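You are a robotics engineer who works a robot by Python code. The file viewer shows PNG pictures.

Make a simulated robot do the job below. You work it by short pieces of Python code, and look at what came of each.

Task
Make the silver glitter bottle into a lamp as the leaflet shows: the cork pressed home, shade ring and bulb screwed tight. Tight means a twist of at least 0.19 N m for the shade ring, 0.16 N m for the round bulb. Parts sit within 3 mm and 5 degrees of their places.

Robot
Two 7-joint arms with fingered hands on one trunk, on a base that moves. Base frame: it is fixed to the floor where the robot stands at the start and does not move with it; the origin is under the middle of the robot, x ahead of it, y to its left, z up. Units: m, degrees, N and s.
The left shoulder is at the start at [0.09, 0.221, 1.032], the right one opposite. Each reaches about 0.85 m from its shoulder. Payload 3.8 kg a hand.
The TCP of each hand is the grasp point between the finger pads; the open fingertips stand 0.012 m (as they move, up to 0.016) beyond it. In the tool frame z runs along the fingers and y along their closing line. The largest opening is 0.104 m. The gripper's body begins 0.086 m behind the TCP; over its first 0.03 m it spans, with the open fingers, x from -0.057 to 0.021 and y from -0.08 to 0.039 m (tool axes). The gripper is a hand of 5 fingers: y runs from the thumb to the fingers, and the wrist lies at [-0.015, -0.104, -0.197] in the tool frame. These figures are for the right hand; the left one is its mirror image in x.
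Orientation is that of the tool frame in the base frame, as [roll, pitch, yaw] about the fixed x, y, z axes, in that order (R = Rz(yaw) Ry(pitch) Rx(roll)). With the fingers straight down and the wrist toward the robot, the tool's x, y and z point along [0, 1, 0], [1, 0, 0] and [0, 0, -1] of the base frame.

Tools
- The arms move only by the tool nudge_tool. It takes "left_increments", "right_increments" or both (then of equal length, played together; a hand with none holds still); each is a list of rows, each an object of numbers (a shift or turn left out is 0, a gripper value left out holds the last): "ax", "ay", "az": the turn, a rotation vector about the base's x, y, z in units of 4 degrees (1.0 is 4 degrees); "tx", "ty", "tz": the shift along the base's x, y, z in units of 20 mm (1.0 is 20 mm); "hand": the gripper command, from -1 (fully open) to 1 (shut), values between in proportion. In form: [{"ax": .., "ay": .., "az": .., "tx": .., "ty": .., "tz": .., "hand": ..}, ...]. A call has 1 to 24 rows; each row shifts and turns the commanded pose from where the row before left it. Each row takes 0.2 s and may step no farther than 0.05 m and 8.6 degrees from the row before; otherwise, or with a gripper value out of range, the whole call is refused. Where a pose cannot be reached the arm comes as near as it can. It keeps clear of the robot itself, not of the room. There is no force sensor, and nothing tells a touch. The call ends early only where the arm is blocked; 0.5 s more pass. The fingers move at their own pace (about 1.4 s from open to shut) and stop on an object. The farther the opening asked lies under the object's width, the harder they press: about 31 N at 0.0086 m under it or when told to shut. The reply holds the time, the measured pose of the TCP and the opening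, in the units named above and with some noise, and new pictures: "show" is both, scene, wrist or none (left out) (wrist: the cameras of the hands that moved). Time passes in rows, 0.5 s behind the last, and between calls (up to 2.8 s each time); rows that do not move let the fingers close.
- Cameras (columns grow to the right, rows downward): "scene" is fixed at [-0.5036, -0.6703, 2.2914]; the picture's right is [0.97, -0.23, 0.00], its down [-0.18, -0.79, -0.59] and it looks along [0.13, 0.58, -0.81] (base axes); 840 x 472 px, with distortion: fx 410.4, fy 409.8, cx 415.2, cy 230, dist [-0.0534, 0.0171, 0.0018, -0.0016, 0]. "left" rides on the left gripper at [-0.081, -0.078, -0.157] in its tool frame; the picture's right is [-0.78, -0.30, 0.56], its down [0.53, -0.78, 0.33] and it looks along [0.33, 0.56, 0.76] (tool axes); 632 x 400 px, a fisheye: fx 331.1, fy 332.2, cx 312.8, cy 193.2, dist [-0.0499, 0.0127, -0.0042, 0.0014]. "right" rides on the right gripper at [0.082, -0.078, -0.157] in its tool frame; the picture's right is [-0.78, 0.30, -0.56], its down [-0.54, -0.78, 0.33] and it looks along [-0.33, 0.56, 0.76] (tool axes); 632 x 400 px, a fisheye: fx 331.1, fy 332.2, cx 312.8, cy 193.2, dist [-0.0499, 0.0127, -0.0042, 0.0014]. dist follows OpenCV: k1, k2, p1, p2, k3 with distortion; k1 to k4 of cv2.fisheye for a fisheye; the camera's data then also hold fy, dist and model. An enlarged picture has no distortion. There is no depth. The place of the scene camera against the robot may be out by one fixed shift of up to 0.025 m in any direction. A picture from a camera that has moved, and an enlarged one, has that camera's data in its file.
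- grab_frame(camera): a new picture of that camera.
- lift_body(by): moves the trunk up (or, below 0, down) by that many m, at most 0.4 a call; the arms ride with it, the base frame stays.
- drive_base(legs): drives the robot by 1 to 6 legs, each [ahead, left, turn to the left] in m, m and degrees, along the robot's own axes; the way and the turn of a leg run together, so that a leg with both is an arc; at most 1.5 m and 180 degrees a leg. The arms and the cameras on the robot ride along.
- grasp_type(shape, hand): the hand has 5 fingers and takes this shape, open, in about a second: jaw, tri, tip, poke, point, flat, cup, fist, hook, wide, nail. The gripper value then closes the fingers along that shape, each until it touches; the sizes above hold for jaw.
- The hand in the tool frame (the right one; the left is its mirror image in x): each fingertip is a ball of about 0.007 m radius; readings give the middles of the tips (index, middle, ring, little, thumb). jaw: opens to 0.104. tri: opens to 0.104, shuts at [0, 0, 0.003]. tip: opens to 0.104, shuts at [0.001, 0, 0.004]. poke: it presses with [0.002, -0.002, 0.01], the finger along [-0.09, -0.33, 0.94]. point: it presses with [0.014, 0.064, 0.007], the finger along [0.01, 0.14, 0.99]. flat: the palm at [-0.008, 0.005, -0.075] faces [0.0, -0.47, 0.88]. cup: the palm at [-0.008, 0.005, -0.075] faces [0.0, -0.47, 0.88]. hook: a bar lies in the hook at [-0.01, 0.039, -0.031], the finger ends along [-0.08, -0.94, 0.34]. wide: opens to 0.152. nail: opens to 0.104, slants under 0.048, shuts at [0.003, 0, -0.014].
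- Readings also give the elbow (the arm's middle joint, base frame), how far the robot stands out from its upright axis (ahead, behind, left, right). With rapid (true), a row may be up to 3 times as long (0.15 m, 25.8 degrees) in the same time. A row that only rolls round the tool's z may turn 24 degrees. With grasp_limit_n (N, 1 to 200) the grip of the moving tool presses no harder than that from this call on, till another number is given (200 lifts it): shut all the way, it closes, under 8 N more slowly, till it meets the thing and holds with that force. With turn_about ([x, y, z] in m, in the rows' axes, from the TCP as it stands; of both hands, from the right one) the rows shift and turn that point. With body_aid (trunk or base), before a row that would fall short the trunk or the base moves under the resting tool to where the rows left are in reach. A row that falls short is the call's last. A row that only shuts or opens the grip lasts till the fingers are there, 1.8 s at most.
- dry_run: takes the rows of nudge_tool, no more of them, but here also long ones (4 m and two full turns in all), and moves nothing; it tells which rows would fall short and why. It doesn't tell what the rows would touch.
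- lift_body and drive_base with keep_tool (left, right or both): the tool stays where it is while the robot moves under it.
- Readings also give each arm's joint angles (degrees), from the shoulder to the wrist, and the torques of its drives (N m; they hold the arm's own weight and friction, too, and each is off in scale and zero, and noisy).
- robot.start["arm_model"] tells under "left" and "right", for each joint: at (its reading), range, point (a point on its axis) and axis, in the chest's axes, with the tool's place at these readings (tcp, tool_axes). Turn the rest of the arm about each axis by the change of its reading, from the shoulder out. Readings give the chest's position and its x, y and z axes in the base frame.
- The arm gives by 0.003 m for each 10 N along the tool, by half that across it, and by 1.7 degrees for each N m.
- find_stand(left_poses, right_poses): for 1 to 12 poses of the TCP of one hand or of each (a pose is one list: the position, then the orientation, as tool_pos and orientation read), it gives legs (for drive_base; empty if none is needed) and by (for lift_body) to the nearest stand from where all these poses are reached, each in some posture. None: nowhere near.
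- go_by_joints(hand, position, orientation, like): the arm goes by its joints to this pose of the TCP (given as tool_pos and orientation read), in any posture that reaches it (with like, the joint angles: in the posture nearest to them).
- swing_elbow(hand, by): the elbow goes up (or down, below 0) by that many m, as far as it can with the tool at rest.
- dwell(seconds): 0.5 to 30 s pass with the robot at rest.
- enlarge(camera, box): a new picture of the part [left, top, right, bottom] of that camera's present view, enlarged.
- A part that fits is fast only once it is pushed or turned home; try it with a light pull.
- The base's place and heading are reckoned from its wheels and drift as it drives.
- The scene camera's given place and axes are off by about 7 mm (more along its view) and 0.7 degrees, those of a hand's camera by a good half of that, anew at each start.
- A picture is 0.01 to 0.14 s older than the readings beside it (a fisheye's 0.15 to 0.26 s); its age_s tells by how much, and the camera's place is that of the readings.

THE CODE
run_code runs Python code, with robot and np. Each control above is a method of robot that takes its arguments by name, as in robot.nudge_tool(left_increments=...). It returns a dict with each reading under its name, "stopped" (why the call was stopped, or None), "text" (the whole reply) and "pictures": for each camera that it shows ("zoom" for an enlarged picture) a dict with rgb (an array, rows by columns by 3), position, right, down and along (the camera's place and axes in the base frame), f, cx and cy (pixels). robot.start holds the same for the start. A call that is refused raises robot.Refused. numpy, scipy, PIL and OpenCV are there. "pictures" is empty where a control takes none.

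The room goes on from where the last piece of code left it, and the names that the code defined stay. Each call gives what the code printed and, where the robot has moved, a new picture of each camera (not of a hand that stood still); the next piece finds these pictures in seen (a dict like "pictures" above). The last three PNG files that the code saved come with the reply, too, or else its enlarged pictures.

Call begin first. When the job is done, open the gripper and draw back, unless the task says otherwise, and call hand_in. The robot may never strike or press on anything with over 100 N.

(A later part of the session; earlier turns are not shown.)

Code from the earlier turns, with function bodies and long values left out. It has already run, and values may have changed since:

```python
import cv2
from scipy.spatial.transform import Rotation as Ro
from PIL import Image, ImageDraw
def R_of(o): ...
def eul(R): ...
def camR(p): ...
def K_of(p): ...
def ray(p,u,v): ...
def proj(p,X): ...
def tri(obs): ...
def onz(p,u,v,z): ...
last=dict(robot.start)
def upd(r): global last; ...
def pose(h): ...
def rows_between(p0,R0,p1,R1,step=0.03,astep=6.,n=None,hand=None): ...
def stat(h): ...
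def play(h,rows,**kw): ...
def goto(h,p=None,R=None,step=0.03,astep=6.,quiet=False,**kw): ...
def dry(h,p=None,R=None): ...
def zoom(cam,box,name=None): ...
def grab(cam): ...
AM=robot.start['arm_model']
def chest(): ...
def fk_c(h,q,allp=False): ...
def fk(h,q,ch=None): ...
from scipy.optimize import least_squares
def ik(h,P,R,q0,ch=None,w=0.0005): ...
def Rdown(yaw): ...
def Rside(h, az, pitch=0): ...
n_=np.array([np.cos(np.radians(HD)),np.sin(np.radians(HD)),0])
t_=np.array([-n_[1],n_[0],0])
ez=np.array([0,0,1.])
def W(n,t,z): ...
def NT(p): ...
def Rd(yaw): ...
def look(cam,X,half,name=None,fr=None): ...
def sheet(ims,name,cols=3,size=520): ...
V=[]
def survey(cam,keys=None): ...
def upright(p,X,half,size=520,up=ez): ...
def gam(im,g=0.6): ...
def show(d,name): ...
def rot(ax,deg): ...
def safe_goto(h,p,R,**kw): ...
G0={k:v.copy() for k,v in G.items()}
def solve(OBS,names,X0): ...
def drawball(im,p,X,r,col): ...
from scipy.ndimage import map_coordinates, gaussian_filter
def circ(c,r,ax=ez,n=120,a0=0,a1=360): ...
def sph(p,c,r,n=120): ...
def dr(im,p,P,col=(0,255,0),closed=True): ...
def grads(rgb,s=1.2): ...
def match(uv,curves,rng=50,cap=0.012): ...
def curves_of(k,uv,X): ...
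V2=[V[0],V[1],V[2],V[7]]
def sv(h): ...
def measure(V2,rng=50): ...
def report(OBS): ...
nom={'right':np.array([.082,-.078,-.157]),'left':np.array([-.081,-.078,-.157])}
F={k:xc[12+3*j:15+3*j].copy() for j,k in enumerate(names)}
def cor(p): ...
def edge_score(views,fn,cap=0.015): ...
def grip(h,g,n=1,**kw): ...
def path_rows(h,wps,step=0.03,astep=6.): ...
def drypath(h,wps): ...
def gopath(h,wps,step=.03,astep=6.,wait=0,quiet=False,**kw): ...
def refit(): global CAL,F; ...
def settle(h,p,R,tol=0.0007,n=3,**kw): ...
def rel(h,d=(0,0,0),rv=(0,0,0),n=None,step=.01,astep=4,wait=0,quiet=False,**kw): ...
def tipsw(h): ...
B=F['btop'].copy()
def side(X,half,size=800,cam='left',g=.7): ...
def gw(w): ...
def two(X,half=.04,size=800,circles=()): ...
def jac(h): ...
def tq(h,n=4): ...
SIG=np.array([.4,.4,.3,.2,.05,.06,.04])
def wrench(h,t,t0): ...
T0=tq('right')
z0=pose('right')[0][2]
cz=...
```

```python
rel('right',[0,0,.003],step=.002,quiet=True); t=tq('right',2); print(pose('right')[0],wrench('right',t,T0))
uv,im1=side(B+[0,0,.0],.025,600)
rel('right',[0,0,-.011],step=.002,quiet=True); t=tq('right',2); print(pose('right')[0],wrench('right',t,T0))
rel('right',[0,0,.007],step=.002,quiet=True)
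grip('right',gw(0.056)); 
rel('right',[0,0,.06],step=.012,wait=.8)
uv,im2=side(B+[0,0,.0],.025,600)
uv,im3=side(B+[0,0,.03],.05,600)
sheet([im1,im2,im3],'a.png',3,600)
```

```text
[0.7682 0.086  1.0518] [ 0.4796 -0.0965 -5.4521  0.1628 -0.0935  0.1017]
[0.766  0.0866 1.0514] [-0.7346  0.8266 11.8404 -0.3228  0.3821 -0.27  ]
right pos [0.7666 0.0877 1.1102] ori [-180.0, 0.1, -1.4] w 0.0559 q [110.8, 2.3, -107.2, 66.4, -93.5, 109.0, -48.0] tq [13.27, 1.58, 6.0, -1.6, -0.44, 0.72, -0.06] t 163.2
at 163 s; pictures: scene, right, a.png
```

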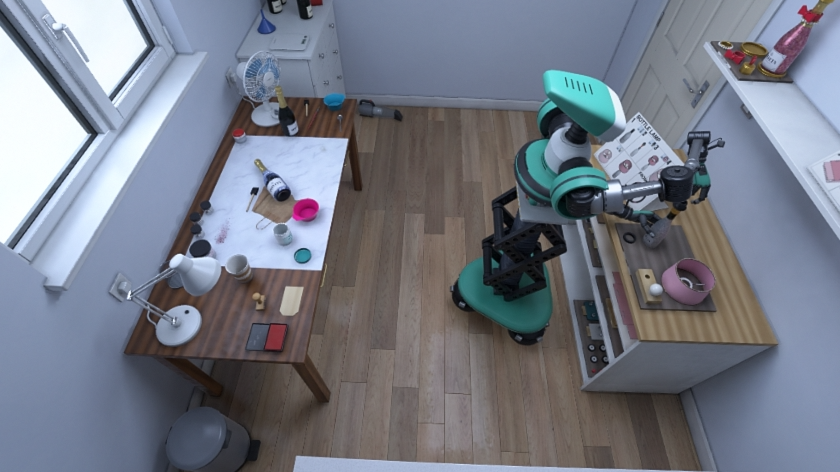

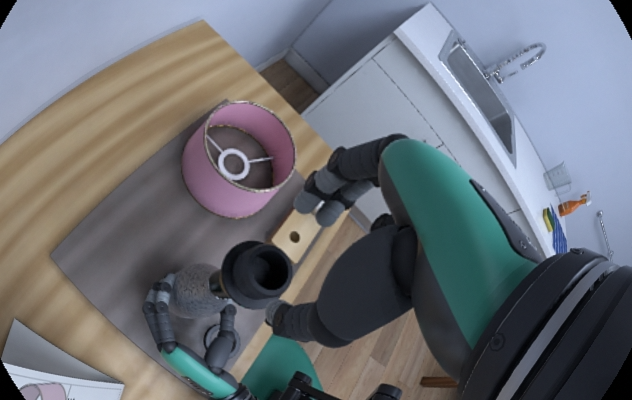

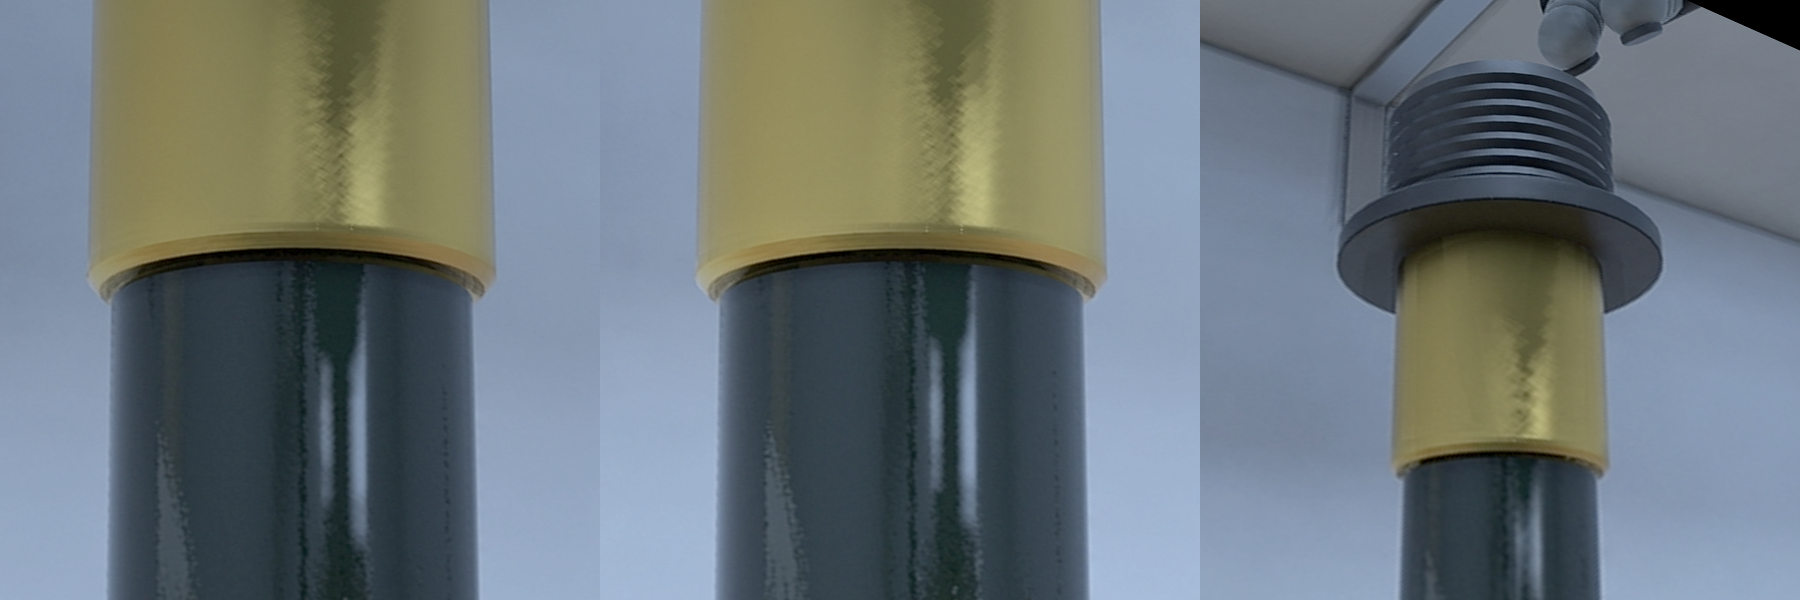

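```python
def find(cam,X,cfn,half=.04,rng=40,size=400,cap=.012):
    p=cor(look(cam,X,half*1.3)); uv=upright(p,X,half,size)
    s_,sc_,P=match(uv,cfn(uv,np.array(X)),rng,cap); u=proj(uv,X)[0]+s_
    im=gam(uv['rgb'],.65).copy()
    for q in (P+s_)[::3]: cv2.circle(im,tuple(np.round(q).astype(int)),1,(0,255,0),-1)
    cv2.putText(im,f'{sc_:.2f}',(5,20),0,.6,(255,255,0),1)
    return (uv,u[0],u[1]),im
c_stop=lambda uv,X:[circ(X,.0143)]
ST=B+[0,0,.063]
obs=[];ims=[]
o,im=find('right',ST,c_stop); obs.append(o); ims.append(im)
for yaw,dp in((-40,W(0,-.03,0)),(10,W(0,-.06,0))):
    gopath('right',[(np.r_[B[:2],1.13]+dp,Rd(yaw))],wait=1,quiet=True)
    o,im=find('right',ST,c_stop); obs.append(o); ims.append(im)
ST,e=tri(obs); print(ST,e,[onz(*o,ST[2]) for o in obs])
# spokes
pV=V[0]['shade']; uv=upright(pV,G0['shade'],0.11,520); pc=cor(pV)
for u,v in((241,144),(398,348),(163,369)):
    o,dd=ray(uv,u,v); pix=proj(pV,o+dd)[0]; X=onz(pc,*pix,F['sring'][2]); d_=NT(X-F['sring']); print(d_,np.degrees(np.arctan2(d_[1],d_[0])))
sheet(ims,'a.png',3,500)
```

```text
[0.7637 0.0872 1.0654] [0.0003, 0.0003, 0.0002] [array([0.7635, 0.0874, 1.0654]), array([0.764 , 0.0871, 1.0654]), array([0.7636, 0.0871, 1.0654])]
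[0.083  0.0012 0.    ] 0.8372554743746666
[-0.0326 -0.0567  0.    ] -119.92689835709433
[-0.0306  0.048   0.    ] 122.53060109264523
at 169 s; pictures: scene, right, a.png
```

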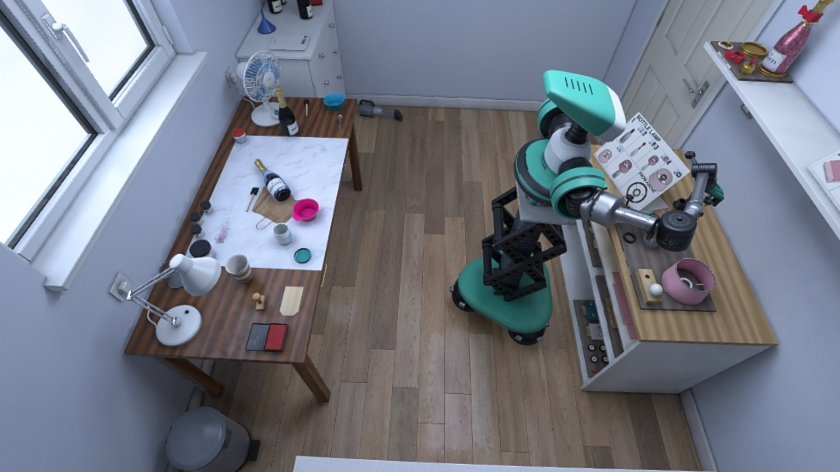

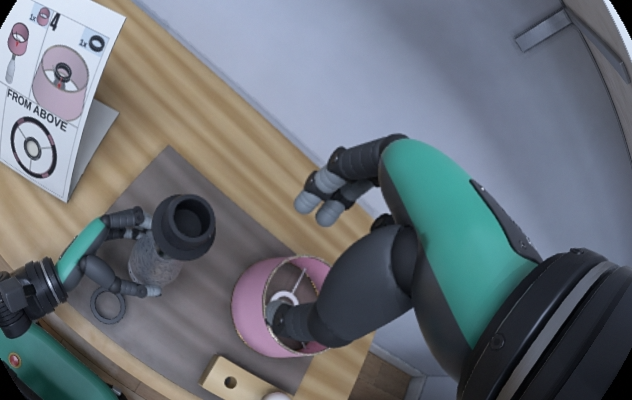

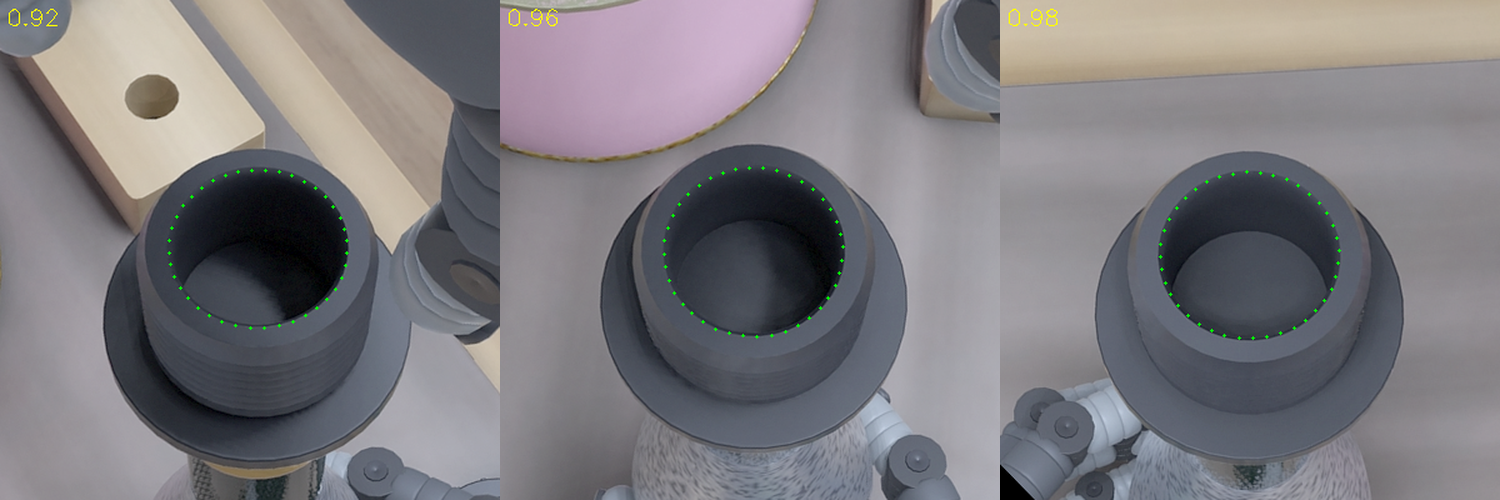

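```python
gopath('right',[(W(0.68,0.30,1.16),Rd(10)),(W(0.66,0.36,1.17),rot(n_,25)@Rd(10))],wait=1)
fr=grab('right'); fr['cam']='right'; fr['tp'],fr['tR']=pose('right')
Image.fromarray(fr['rgb']).save('b.png')
BL=W(0.6012,0.8108,0.77);BR=W(0.6895,0.4741,0.77);TR=W(0.8338,0.5155,1.0275); ex=BR-BL; ey=TR-BR
def leaf(u0,v0,u1,v1,px=700):
    c=BL+ex*(u0+u1)/2+ey*(v0+v1)/2
    p=look('right',c,max((u1-u0)*.35,(v1-v0)*.3)*.75,fr=fr)
    if p is None: return np.zeros((10,10,3),np.uint8)
    p=cor(p); w=int(px*(u1-u0)*np.linalg.norm(ex)/((v1-v0)*np.linalg.norm(ey)))
    uu,vv=np.meshgrid(np.linspace(u0,u1,w),np.linspace(v1,v0,px)); m=proj(p,BL+np.outer(uu.ravel(),ex)+np.outer(vv.ravel(),ey)).astype(np.float32).reshape(px,w,2)
    return cv2.remap(np.ascontiguousarray(p['rgb']),m[...,0],m[...,1],cv2.INTER_CUBIC)
sheet([leaf(0,.42,.5,.95),leaf(.48,.42,1,.95),leaf(0,0,.55,.5),leaf(.5,0,1,.5)],'a.png',2,800)
```

```text
right pos [0.7366 0.1574 1.1692] ori [175.4, -24.9, 84.9] w 0.0559 q [112.2, 40.7, -96.9, 113.0, -106.1, 52.6, -99.2] tq [10.8, -0.44, 8.77, -1.29, -0.45, -0.85, -0.07] t 172.1
at 172 s; pictures: scene, right, b.png, a.png
```

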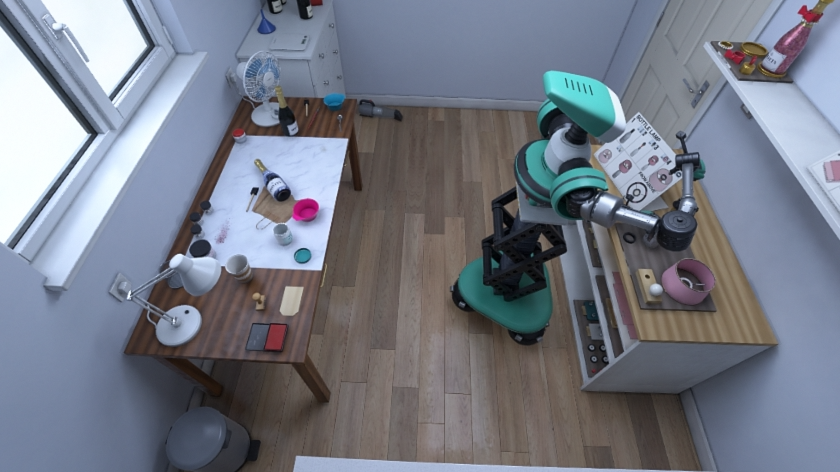

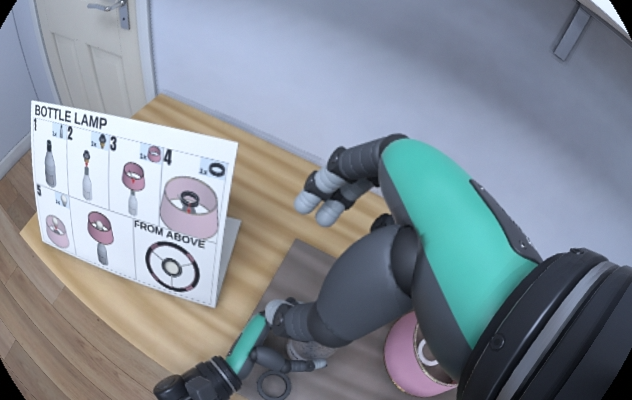

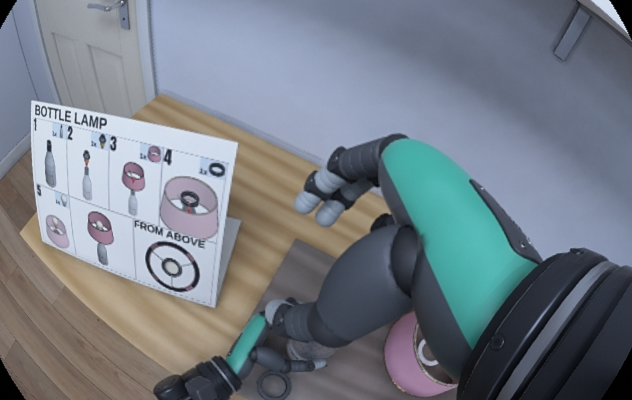

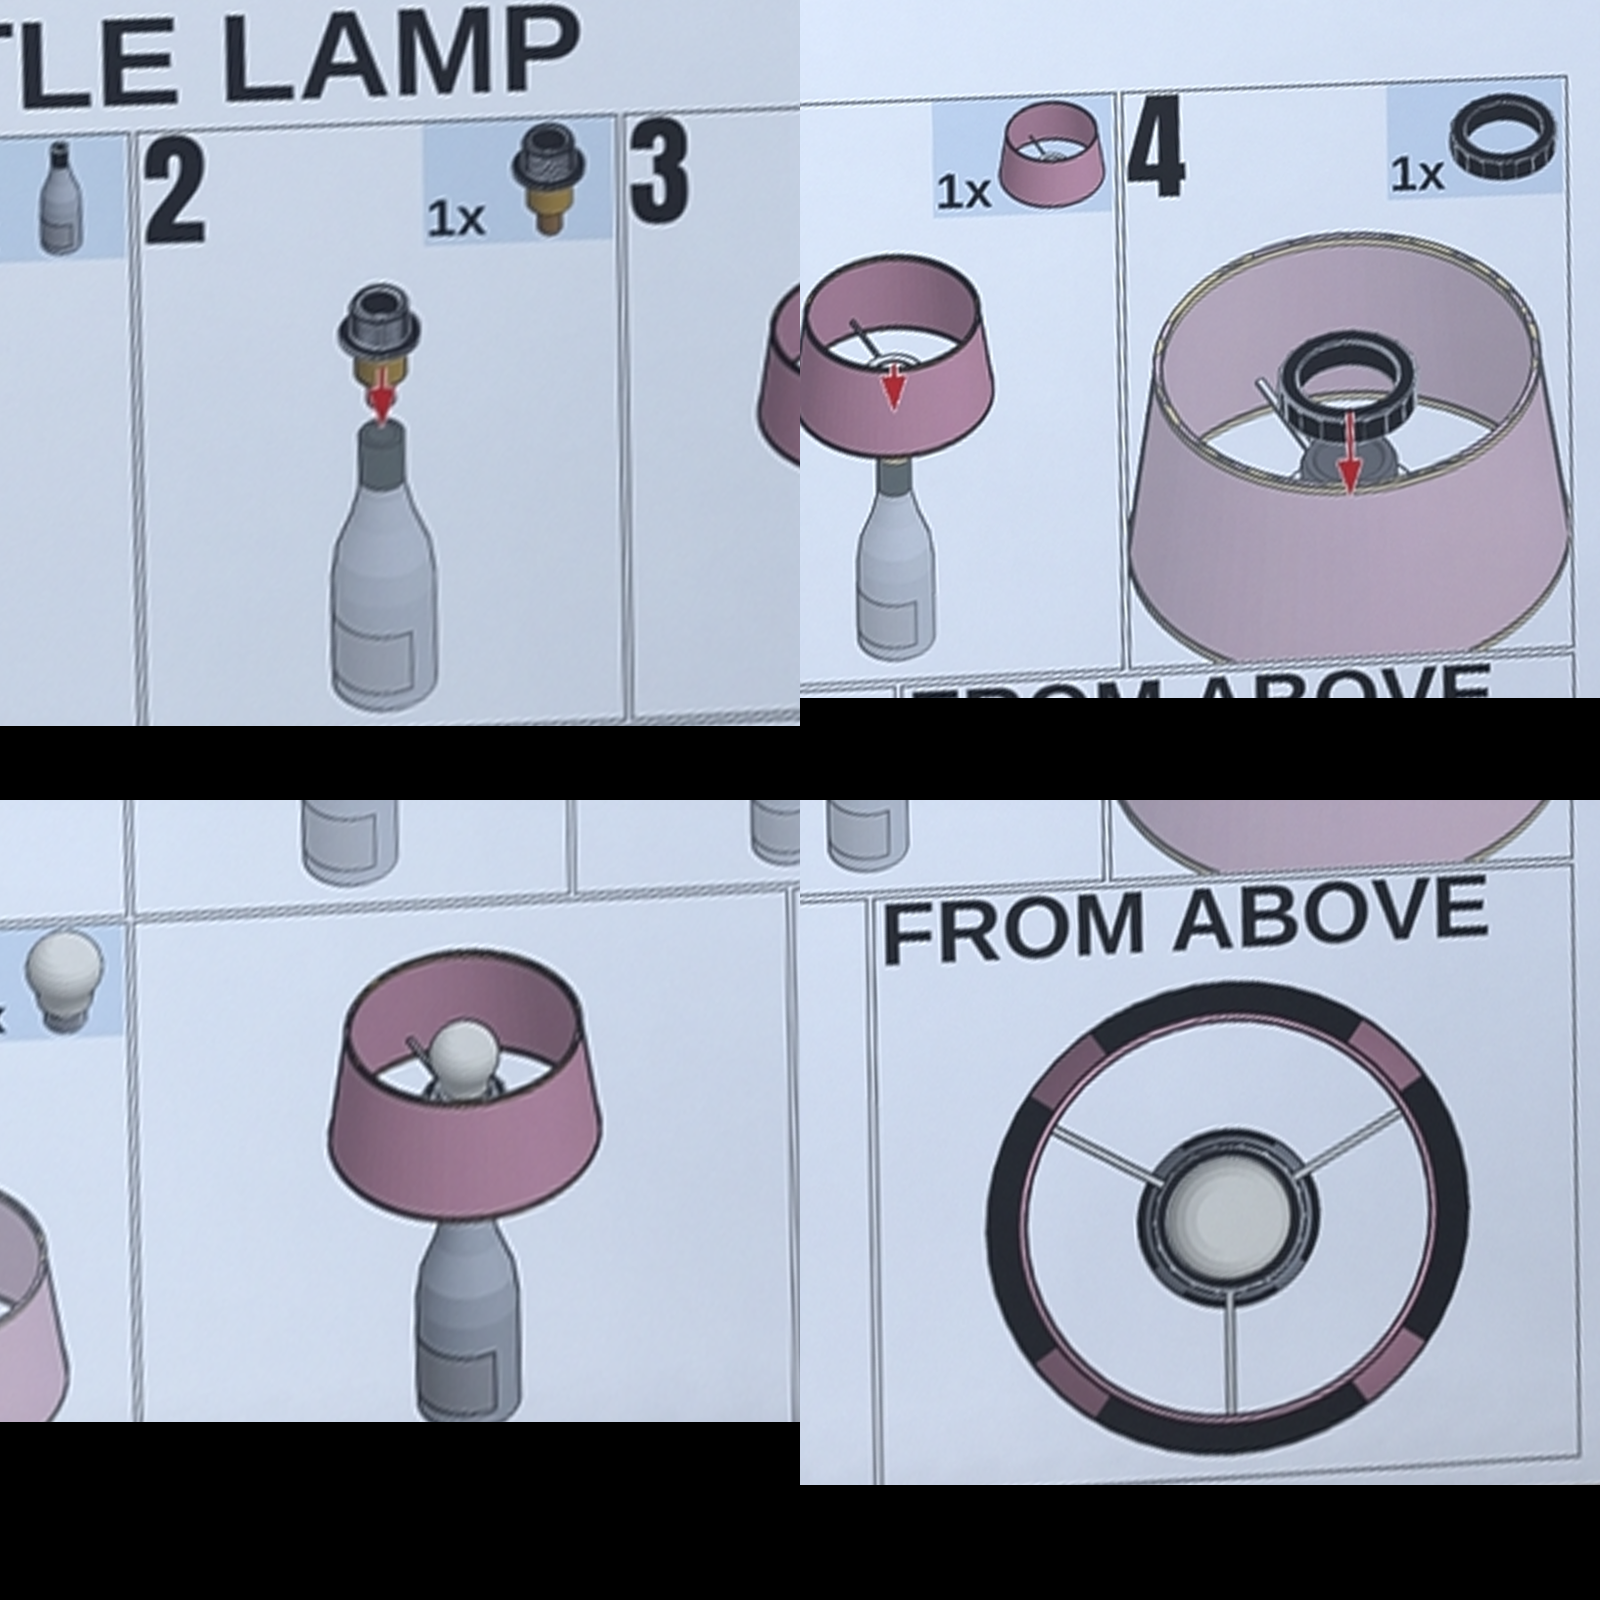

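```python
def unwrap(p,c,r_,z0,z1,a0=60,a1=300,w=1200,h=220):
    aa,zz=np.meshgrid(np.radians(np.linspace(a0,a1,w)),np.linspace(z1,z0,h))
    D=np.outer(np.cos(aa.ravel()),n_)+np.outer(np.sin(aa.ravel()),t_); X=np.r_[c[:2],0]+r_*D+np.outer(zz.ravel(),ez)
    m=proj(p,X).astype(np.float32); vis=((p['position']-X)*D).sum(1)>0; m[~vis]=-10; m=m.reshape(h,w,2)
    im=cv2.remap(np.ascontiguousarray(p['rgb']),m[...,0],m[...,1],cv2.INTER_CUBIC)
    for a in range(a0,a1,20): x_=int((a-a0)/(a1-a0)*w); cv2.line(im,(x_,0),(x_,15),(255,255,0)); cv2.putText(im,str(a),(x_,30),0,.5,(255,255,0))
    return im
Image.fromarray(np.vstack([unwrap(cor(V2[i]['full']),B,.034,.775,.85) for i in(1,4,5,6)])).save('a.png')
SH=F['sring'].copy()
gopath('right',[(W(0.68,0.28,1.16),Rd(0)),(np.r_[SH[:2],1.12]-n_*.03,Rd(-20)),(np.r_[SH[:2],0.93],Rd(-37))],wait=1)
print(drypath('right',[(np.r_[SH[:2],0.795],Rd(-37))]))
```

```text
right pos [ 0.786  -0.1453  0.9313] ori [179.8, -0.2, 36.6] w 0.0559 q [97.2, 36.6, -117.3, 79.7, -122.6, 63.9, -84.5] tq [13.06, -0.14, 7.27, -1.01, -0.55, 0.09, -0.02] t 177.5
every row is in reach
right fingertips at the last pose, as now bent (base frame): [[0.811, -0.169, 0.791], [0.798, -0.18, 0.791], [0.761, -0.155, 0.851], [0.751, -0.16, 0.857], [0.763, -0.118, 0.792]]
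at 177 s; pictures: scene, right, a.png
```

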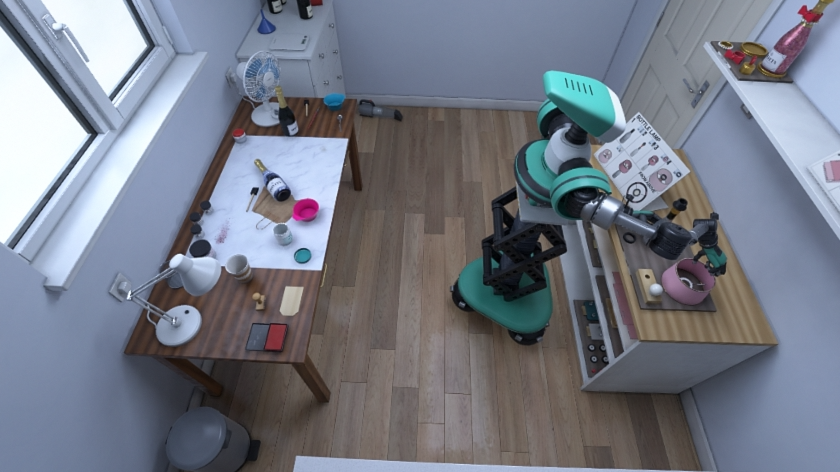

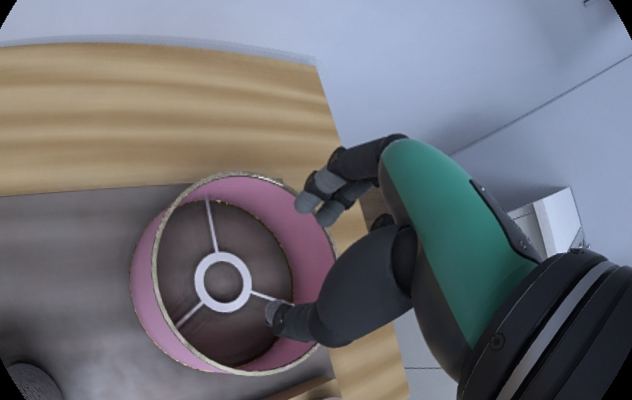

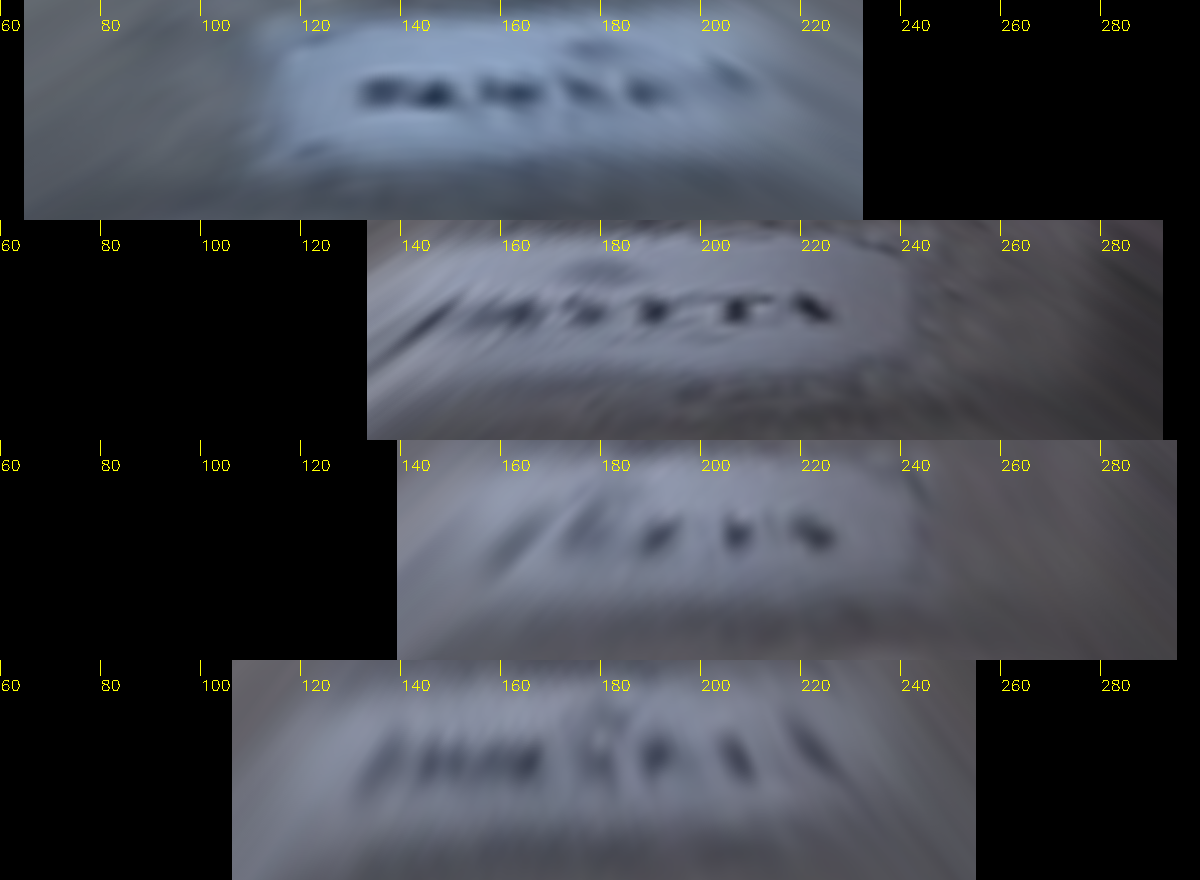

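```python
c_hub=lambda uv,X:[circ(X,.0286),circ(X,.0199)]
grip('right',gw(0.066))
ims=[]
for dz in(-.06,-.04,-.02):
    rel('right',[0,0,dz],step=.012,wait=.7)
    o,im=find('right',SH,c_hub,half=.05,size=500); ims.append(im); print(onz(*o,SH[2]),onz(*o,SH[2])-pose('right')[0])
sheet(ims,'a.png',3,500)
zoom('scene',[650,230,730,310],'b.png');
```

```text
right pos [ 0.7839 -0.1453  0.8705] ori [179.8, -0.2, 36.6] w 0.0649 q [90.3, 33.3, -118.6, 74.0, -126.5, 59.0, -80.8] tq [13.53, 0.44, 6.73, -0.72, -0.53, 0.16, -0.01] t 180.1
[ 0.7953 -0.1386  0.7946] [ 0.0114  0.0067 -0.0759]
right pos [ 0.7836 -0.1477  0.8317] ori [179.8, -0.2, 36.6] w 0.0649 q [85.7, 30.6, -119.3, 68.8, -128.4, 55.6, -79.2] tq [13.91, 0.67, 6.54, -0.82, -0.54, 0.19, 0.0] t 182.1
[ 0.7955 -0.1388  0.7946] [ 0.0119  0.0089 -0.0371]
right pos [ 0.7845 -0.1463  0.8125] ori [179.8, -0.2, 36.6] w 0.065 q [83.2, 28.8, -119.5, 65.3, -129.2, 53.7, -78.6] tq [13.38, 0.22, 5.78, -0.94, -0.48, 0.18, 0.0] t 183.6
[ 0.7864 -0.1374  0.7946] [ 0.0019  0.0089 -0.0179]
at 184 s; pictures: scene, right, a.png, b.png
```

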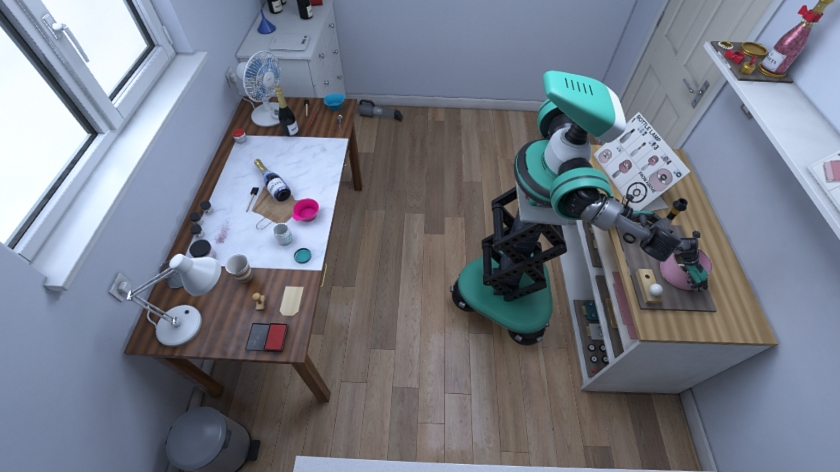

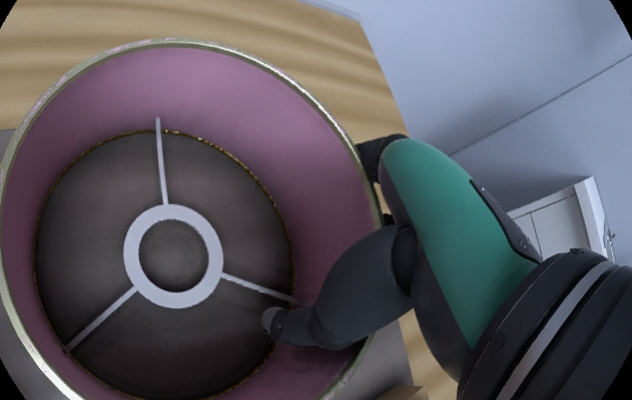

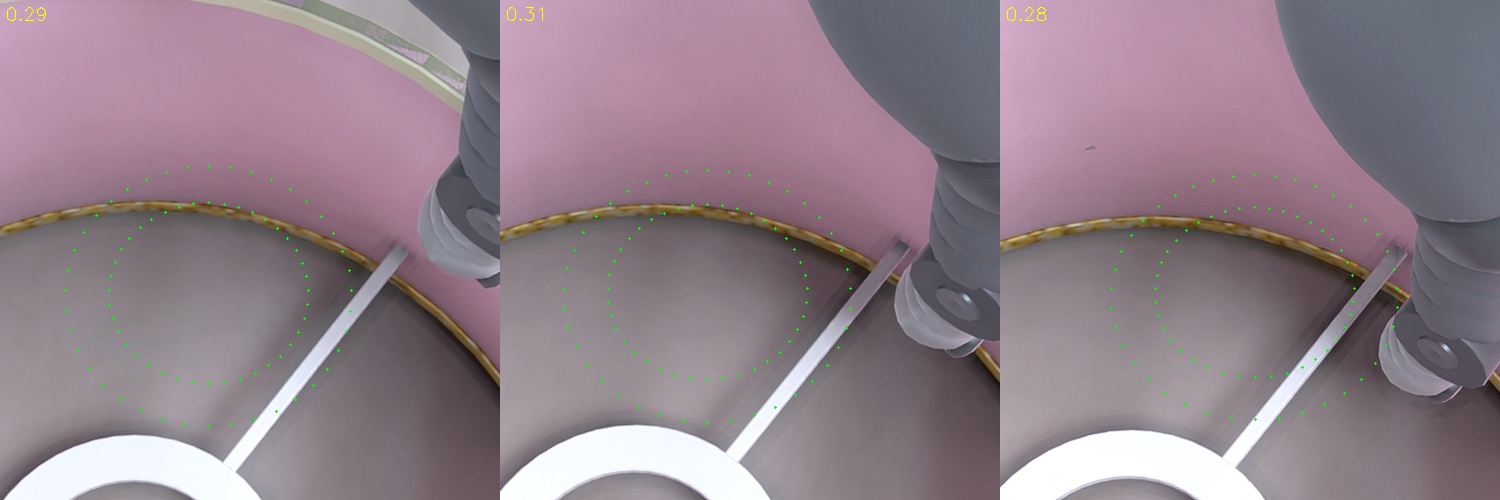

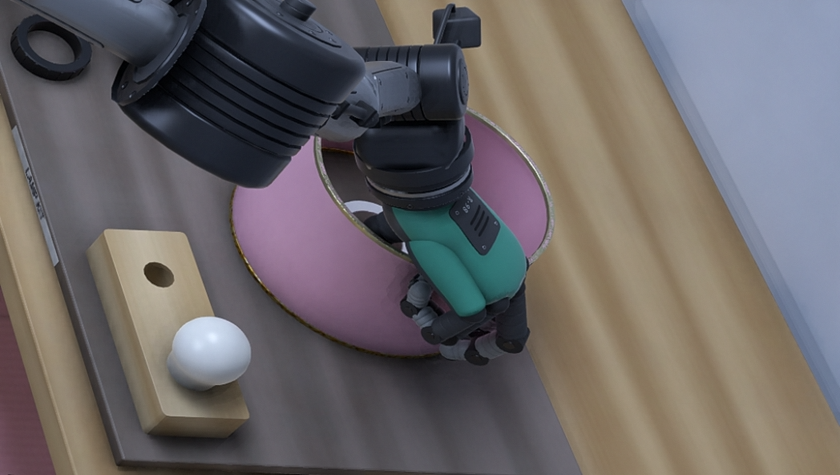

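```python
rel('right',[0,0,.12],step=.01,wait=1)
fr=grab('right'); fr['cam']='right'; fr['tp'],fr['tR']=pose('right'); fc=cor(fr)
Image.fromarray(fr['rgb']).save('b.png')
zoom('scene',[610,195,730,315],'c.png'); stat('left'); print(last['robot x, y, heading'])
```

```text
right pos [ 0.7839 -0.1447  0.9312] ori [179.7, -0.2, 36.5] w 0.065 q [97.1, 36.4, -117.6, 79.7, -122.7, 63.8, -84.1] tq [13.58, -0.79, 7.2, -1.08, -0.58, 0.05, 0.0] t 187.3
left pos [0.7648 0.0866 0.8595] ori [178.0, 81.6, 101.6] w 0.059 q [1.7, -2.3, -20.5, 80.2, -30.2, 3.9, 112.1] tq [9.15, -4.64, -0.52, 7.16, 0.16, 1.14, 0.18] t 187.3
[0.2624, 0.2703, -16.4]
at 187 s; pictures: scene, right, b.png, c.png
```

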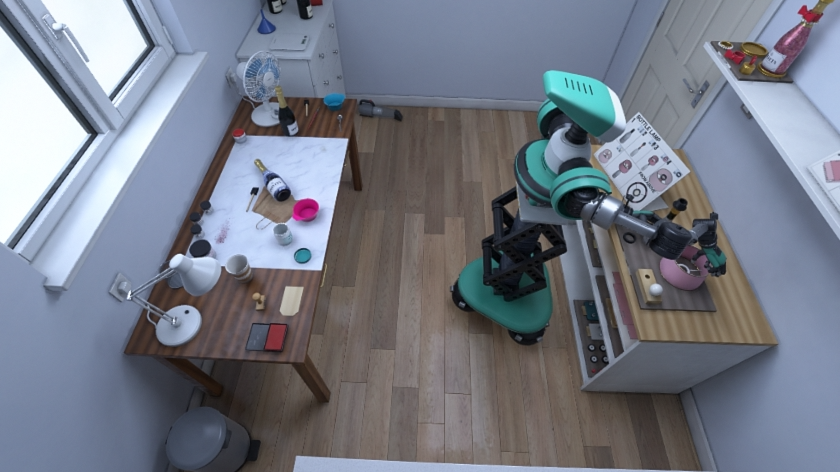

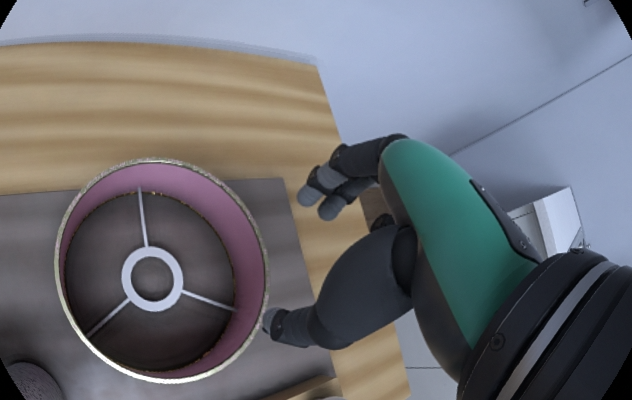

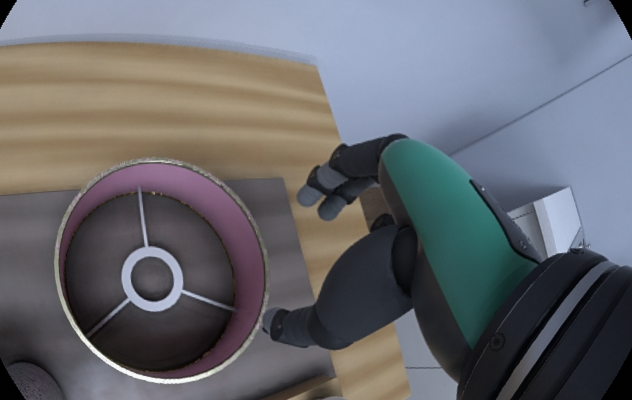

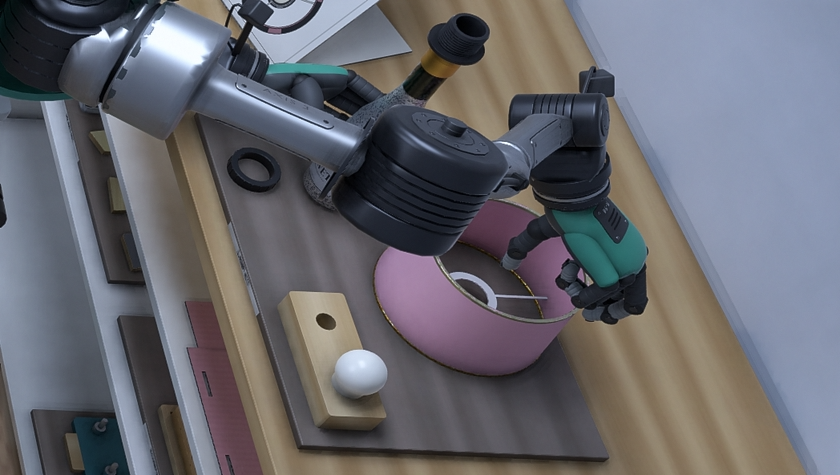

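```python
X=onz(fc,152,279,SH[2]); o,im=find('right',X,c_hub,half=.05,size=500); SH=onz(*o,SH[2]); print(SH,NT(SH),NT(SH-F['sring']))
def spokes(uv,c,r0=.036,r1=.06):
    A=np.arange(0,120,.5); g=uv['rgb'].mean(2); v=[]
    for a in A:
        s=0
        for k in range(3):
            D=np.cos(np.radians(a+120*k))*n_+np.sin(np.radians(a+120*k))*t_; q=proj(uv,c+np.outer(np.linspace(r0,r1,20),D)); s+=map_coordinates(g,[q[:,1],q[:,0]],order=1).mean()
        v.append(s)
    v=gaussian_filter(np.array(v),3,mode='wrap'); return A[np.argmax(v)]
print('spoke',spokes(cor(look('right',SH,.08,fr=fr)),SH))
Image.fromarray(im).save('a.png')
print(drypath('right',[(np.r_[SH[:2],0.93]-t_*.05,Rd(39)),(np.r_[SH[:2],0.93],Rd(39)),(np.r_[SH[:2],0.795],Rd(39)),(np.r_[SH[:2],1.13],Rd(39)),(np.r_[ST[:2],1.13],Rd(-23))]))
```

```text
[ 0.815  -0.0833  0.7946] [0.8054 0.1502 0.7946] [0.0101 0.0685 0.    ]
spoke 1.5
right hand would fall short: row 6, 7, 8, 9, 10, 11, 12, 13, 14, 15, 16 (row 6: joint 7 at its end (1 is at the shoulder); short by 0.002 m and 4.0 degrees; another posture of the arm reaches the last pose; with body_aid the robot looks for a place from which the rows are in reach)
right fingertips at the last pose, as now bent (base frame): [[0.801, 0.068, 1.126], [0.789, 0.054, 1.126], [0.743, 0.071, 1.186], [0.734, 0.064, 1.192], [0.732, 0.112, 1.127]]
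at 187 s; pictures: scene, a.png
```

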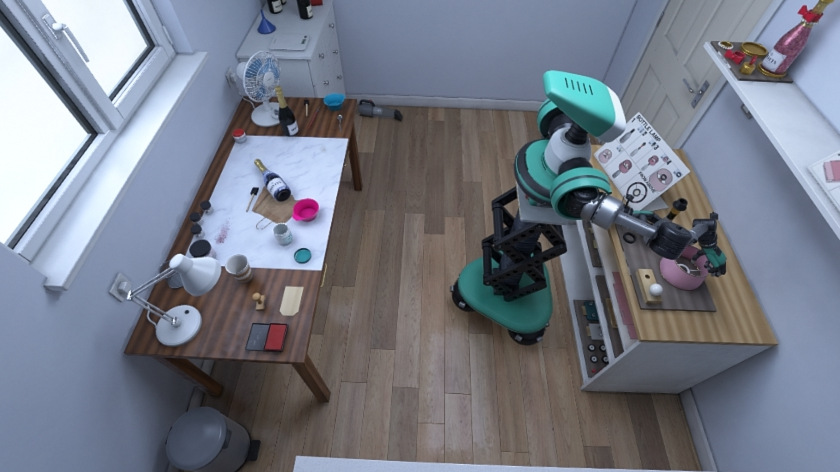

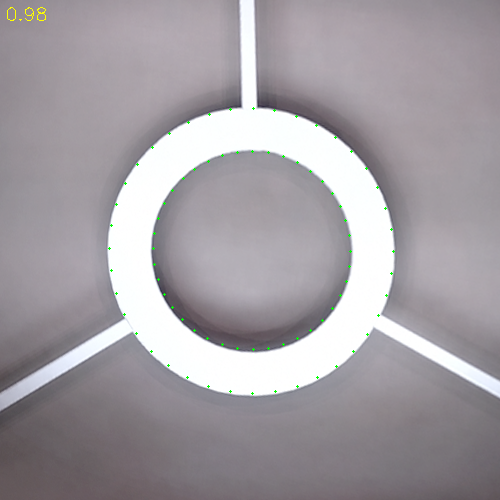

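```python
def family(h,P,R,q0,j=2,vals=range(-140,-19,15)):
    lo,hi=np.array(AM[h]['range']).T; lo=lo.copy();hi=hi.copy(); lo[6]-=60;hi[6]+=60; lo[5]-=20; hi[5]+=20; lo[4]-=30; hi[4]+=30
    out=[]
    for v in vals:
        def f(q):
            p,r,_,_=fk(h,q); return np.r_[(p-P)*10,Ro.from_matrix(r@R.T).as_rotvec(),(q[j]-v)*.01]
        s=least_squares(f,np.clip(q0,lo+1,hi-1),bounds=(lo,hi),max_nfev=60); q0=s.x
        print(v,np.round(s.x),'err',round(float(np.linalg.norm(s.fun)),3),'elbow',NT(fk(h,s.x)[2][3]))
for z in(.93,.796):
    print(z); family('right',np.r_[SH[:2],z],Rd(38),np.array([97,50,-117,100,-110,50,-150.]))
print(NT(last['right_elbow']))
```

```text
0.93
-140 [ 107.   30. -140.   68.  -36.   23. -213.] err 0.0 elbow [ 0.4623 -0.0167  1.2925]
-125 [  99.   35. -125.   68.  -58.   28. -201.] err 0.0 elbow [ 0.4543 -0.0372  1.2642]
-110 [  91.   39. -110.   68.  -73.   34. -196.] err 0.0 elbow [ 0.4466 -0.0492  1.2351]
-95 [  83.   40.  -95.   68.  -85.   40. -194.] err 0.0 elbow [ 0.4395 -0.0543  1.2061]
-80 [  74.   40.  -80.   68.  -94.   46. -194.] err 0.0 elbow [ 0.4327 -0.0534  1.177 ]
-65 [  65.   38.  -65.   68. -104.   52. -195.] err 0.0 elbow [ 0.4264 -0.0461  1.1476]
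-50 [  57.   34.  -50.   68. -113.   59. -198.] err 0.0 elbow [ 0.4205 -0.0315  1.1182]
-35 [  50.   27.  -35.   68. -123.   66. -202.] err 0.0 elbow [ 0.4155 -0.0078  1.0898]
-20 [  46.   19.  -20.   68. -135.   72. -207.] err 0.0 elbow [0.4123 0.0266 1.0658]
0.796
-140 [  86.   21. -139.   48.  -19.   18. -232.] err 0.031 elbow [0.4766 0.0255 1.1966]
-125 [  81.   25. -125.   47.  -37.   21. -226.] err 0.0 elbow [0.4674 0.0111 1.1785]
-110 [  75.   27. -110.   47.  -58.   25. -217.] err 0.0 elbow [0.4576 0.0014 1.1598]
-95 [  69.   29.  -95.   47.  -74.   30. -212.] err 0.0 elbow [ 0.4477 -0.0029  1.14  ]
-80 [  63.   28.  -80.   47.  -87.   35. -211.] err 0.0 elbow [ 0.438  -0.0021  1.1199]
-65 [  56.   27.  -65.   47.  -99.   40. -211.] err 0.0 elbow [0.4288 0.0039 1.1001]
-50 [  51.   24.  -50.   47. -111.   45. -213.] err 0.0 elbow [0.4204 0.0154 1.0812]
-35 [  46.   19.  -35.   47. -122.   50. -217.] err 0.0 elbow [0.4135 0.0326 1.0645]
-20 [  43.   13.  -20.   47. -134.   55. -221.] err 0.0 elbow [0.4087 0.055  1.0516]
[ 0.4533 -0.042   1.254 ]
at 187 s; pictures: none, as the robot has not moved
```

```python
def sweep(P,q0,yaws):
    q=np.array(q0,float)
    for y in yaws:
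        q,e,a=ik('right',P,Rd(y),q); print(y,np.round(q),round(e,3),round(a,1),NT(fk('right',q)[2][3]))
P=np.r_[ST[:2],1.06]
sweep(P,[100,30,-95,100,65,-75,75],range(0,161,20)); sweep(P,[100,30,-95,100,65,-75,75],range(0,-121,-20))
print('shade'); sweep(np.r_[SH[:2],.796],[69,29,-95,47,106,-30,-32],[38])
```

```text
0 [100.  31. -97. 102.  59. -74.  77.] 0.0 0.0 [ 0.4653 -0.0137  1.2812]
20 [ 99.  36. -96. 102.  65. -62.  54.] 0.0 0.0 [ 0.4536 -0.0371  1.2748]
40 [ 96.  39. -93.  99.  78. -54.  25.] 0.0 0.0 [ 0.4475 -0.0482  1.2629]
60 [ 91.  38. -86.  91.  93. -56.  -8.] 0.0 0.0 [ 0.45   -0.0446  1.2446]
80 [ 87.  33. -81.  81. 105. -65. -37.] 0.0 0.0 [ 0.4603 -0.0253  1.2298]
100 [ 86.  26. -77.  68. 113. -78. -61.] 0.0 0.0 [0.4747 0.0078 1.2249]
120 [ 87.  17. -77.  53. 115. -92. -83.] 0.0 0.0 [0.4882 0.0535 1.2296]
140 [  90.    5.  -79.   33.  114. -106. -106.] 0.0 0.0 [0.4946 0.1155 1.242 ]
160 [  95.   -9. -101.   11.  127. -115. -134.] 0.002 2.2 [0.4846 0.1876 1.2559]
0 [100.  31. -97. 102.  59. -74.  77.] 0.0 0.0 [ 0.4653 -0.0137  1.2812]
-20 [100.  24. -98.  97.  59. -87.  95.] 0.0 0.0 [0.4778 0.0182 1.284 ]
-40 [100.  17. -97.  89.  62. -99. 110.] 0.0 0.0 [0.4875 0.0537 1.282 ]
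-60 [  98.   10.  -96.   78.   66. -109.  124.] 0.0 0.0 [0.493  0.0895 1.2754]
-80 [  98.    3.  -96.   65.   73. -115.  137.] 0.0 0.0 [0.4936 0.1252 1.2735]
-100 [ 102.   -5. -108.   49.   91. -115.  149.] 0.0 0.0 [0.4871 0.1659 1.2898]
-120 [ 104.  -17. -132.   27.  121. -115.  154.] 0.0 0.0 [0.4721 0.2186 1.2867]
shade
38 [ 69.  29. -95.  47. 106. -30. -32.] 0.0 0.0 [ 0.4476 -0.003   1.1399]
at 187 s; pictures: none, as the robot has not moved
```

```python
Pf=W(0.60,-0.02,1.18)
gopath('right',[(W(0.76,0.05,1.10),Rd(-30)),(Pf,Rd(0))],wait=.5)
q0=np.array(last['right_joint angles']); qf=q0.copy(); qf[4]+=180; qf[5]*=-1; qf[6]+=180
qf,e,a=ik('right',Pf,Rd(0),qf); print(qf,e,a)
for s in np.linspace(0,1,9):
    P,R,pts,_=fk('right',q0+(qf-q0)*s); print(NT(P),NT(P+R@nom['right']),NT(pts[5]))
```

```text
right pos [ 0.5697 -0.1914  1.1795] ori [-179.9, 0.2, 73.6] w 0.0652 q [130.7, 91.0, -104.5, 122.2, -97.4, 78.8, -148.2] tq [5.52, -7.72, 7.85, -0.53, -0.32, -0.88, 0.02] t 190.9
[ 130.7917   91.0623 -104.4094  122.4092   82.7008  -78.7764   32.1076] 6.866219791786533e-09 1.0355248248773045e-05
[ 0.6005 -0.0214  1.1789] [0.5228 0.0611 1.3358] [ 0.4966 -0.0357  1.3766]
[0.6085 0.0942 1.233 ] [0.5345 0.0606 1.4086] [ 0.4965 -0.0356  1.3767]
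[0.6125 0.1515 1.3369] [0.5554 0.0096 1.4555] [ 0.4963 -0.0355  1.3767]
[0.6331 0.1307 1.438 ] [ 0.5805 -0.0556  1.4417] [ 0.4962 -0.0354  1.3768]
[0.6716 0.0552 1.4821] [ 0.5915 -0.0864  1.3773] [ 0.4961 -0.0353  1.3769]
[ 0.7081 -0.0257  1.4472] [ 0.5765 -0.0633  1.3104] [ 0.4959 -0.0352  1.377 ]
[ 0.7158 -0.0691  1.3545] [ 0.5458 -0.0081  1.285 ] [ 0.4958 -0.0351  1.3771]
[ 0.6785 -0.0615  1.251 ] [0.5231 0.0406 1.3047] [ 0.4956 -0.035   1.3772]
[ 0.6  -0.02  1.18] [0.522 0.062 1.337] [ 0.4955 -0.0349  1.3773]
at 191 s; pictures: scene, right
```

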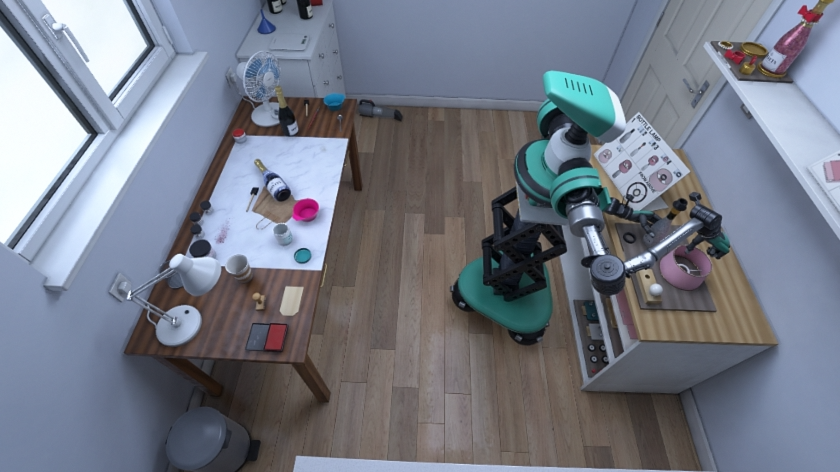

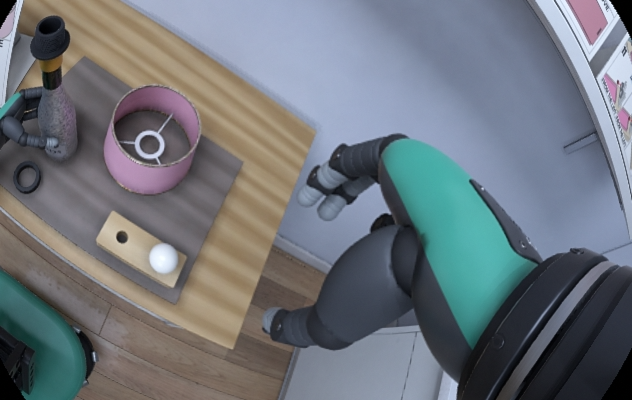

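```python
try:
    r=upd(robot.go_by_joints(hand='right',position=[float(v) for v in Pf],orientation=[float(v) for v in eul(Rd(0))],like=[float(v) for v in qf])); print(r['stopped']); stat('right')
except robot.Refused as e: print('refused',e)
```

```text
None
right pos [ 0.5693 -0.1886  1.1799] ori [180.0, -0.3, 73.5] w 0.0652 q [115.8, 91.1, -89.6, 122.6, 82.8, -78.4, 32.5] tq [6.35, -5.43, 7.81, -0.84, -0.41, 0.79, -0.02] t 195.6
at 196 s; pictures: scene
```

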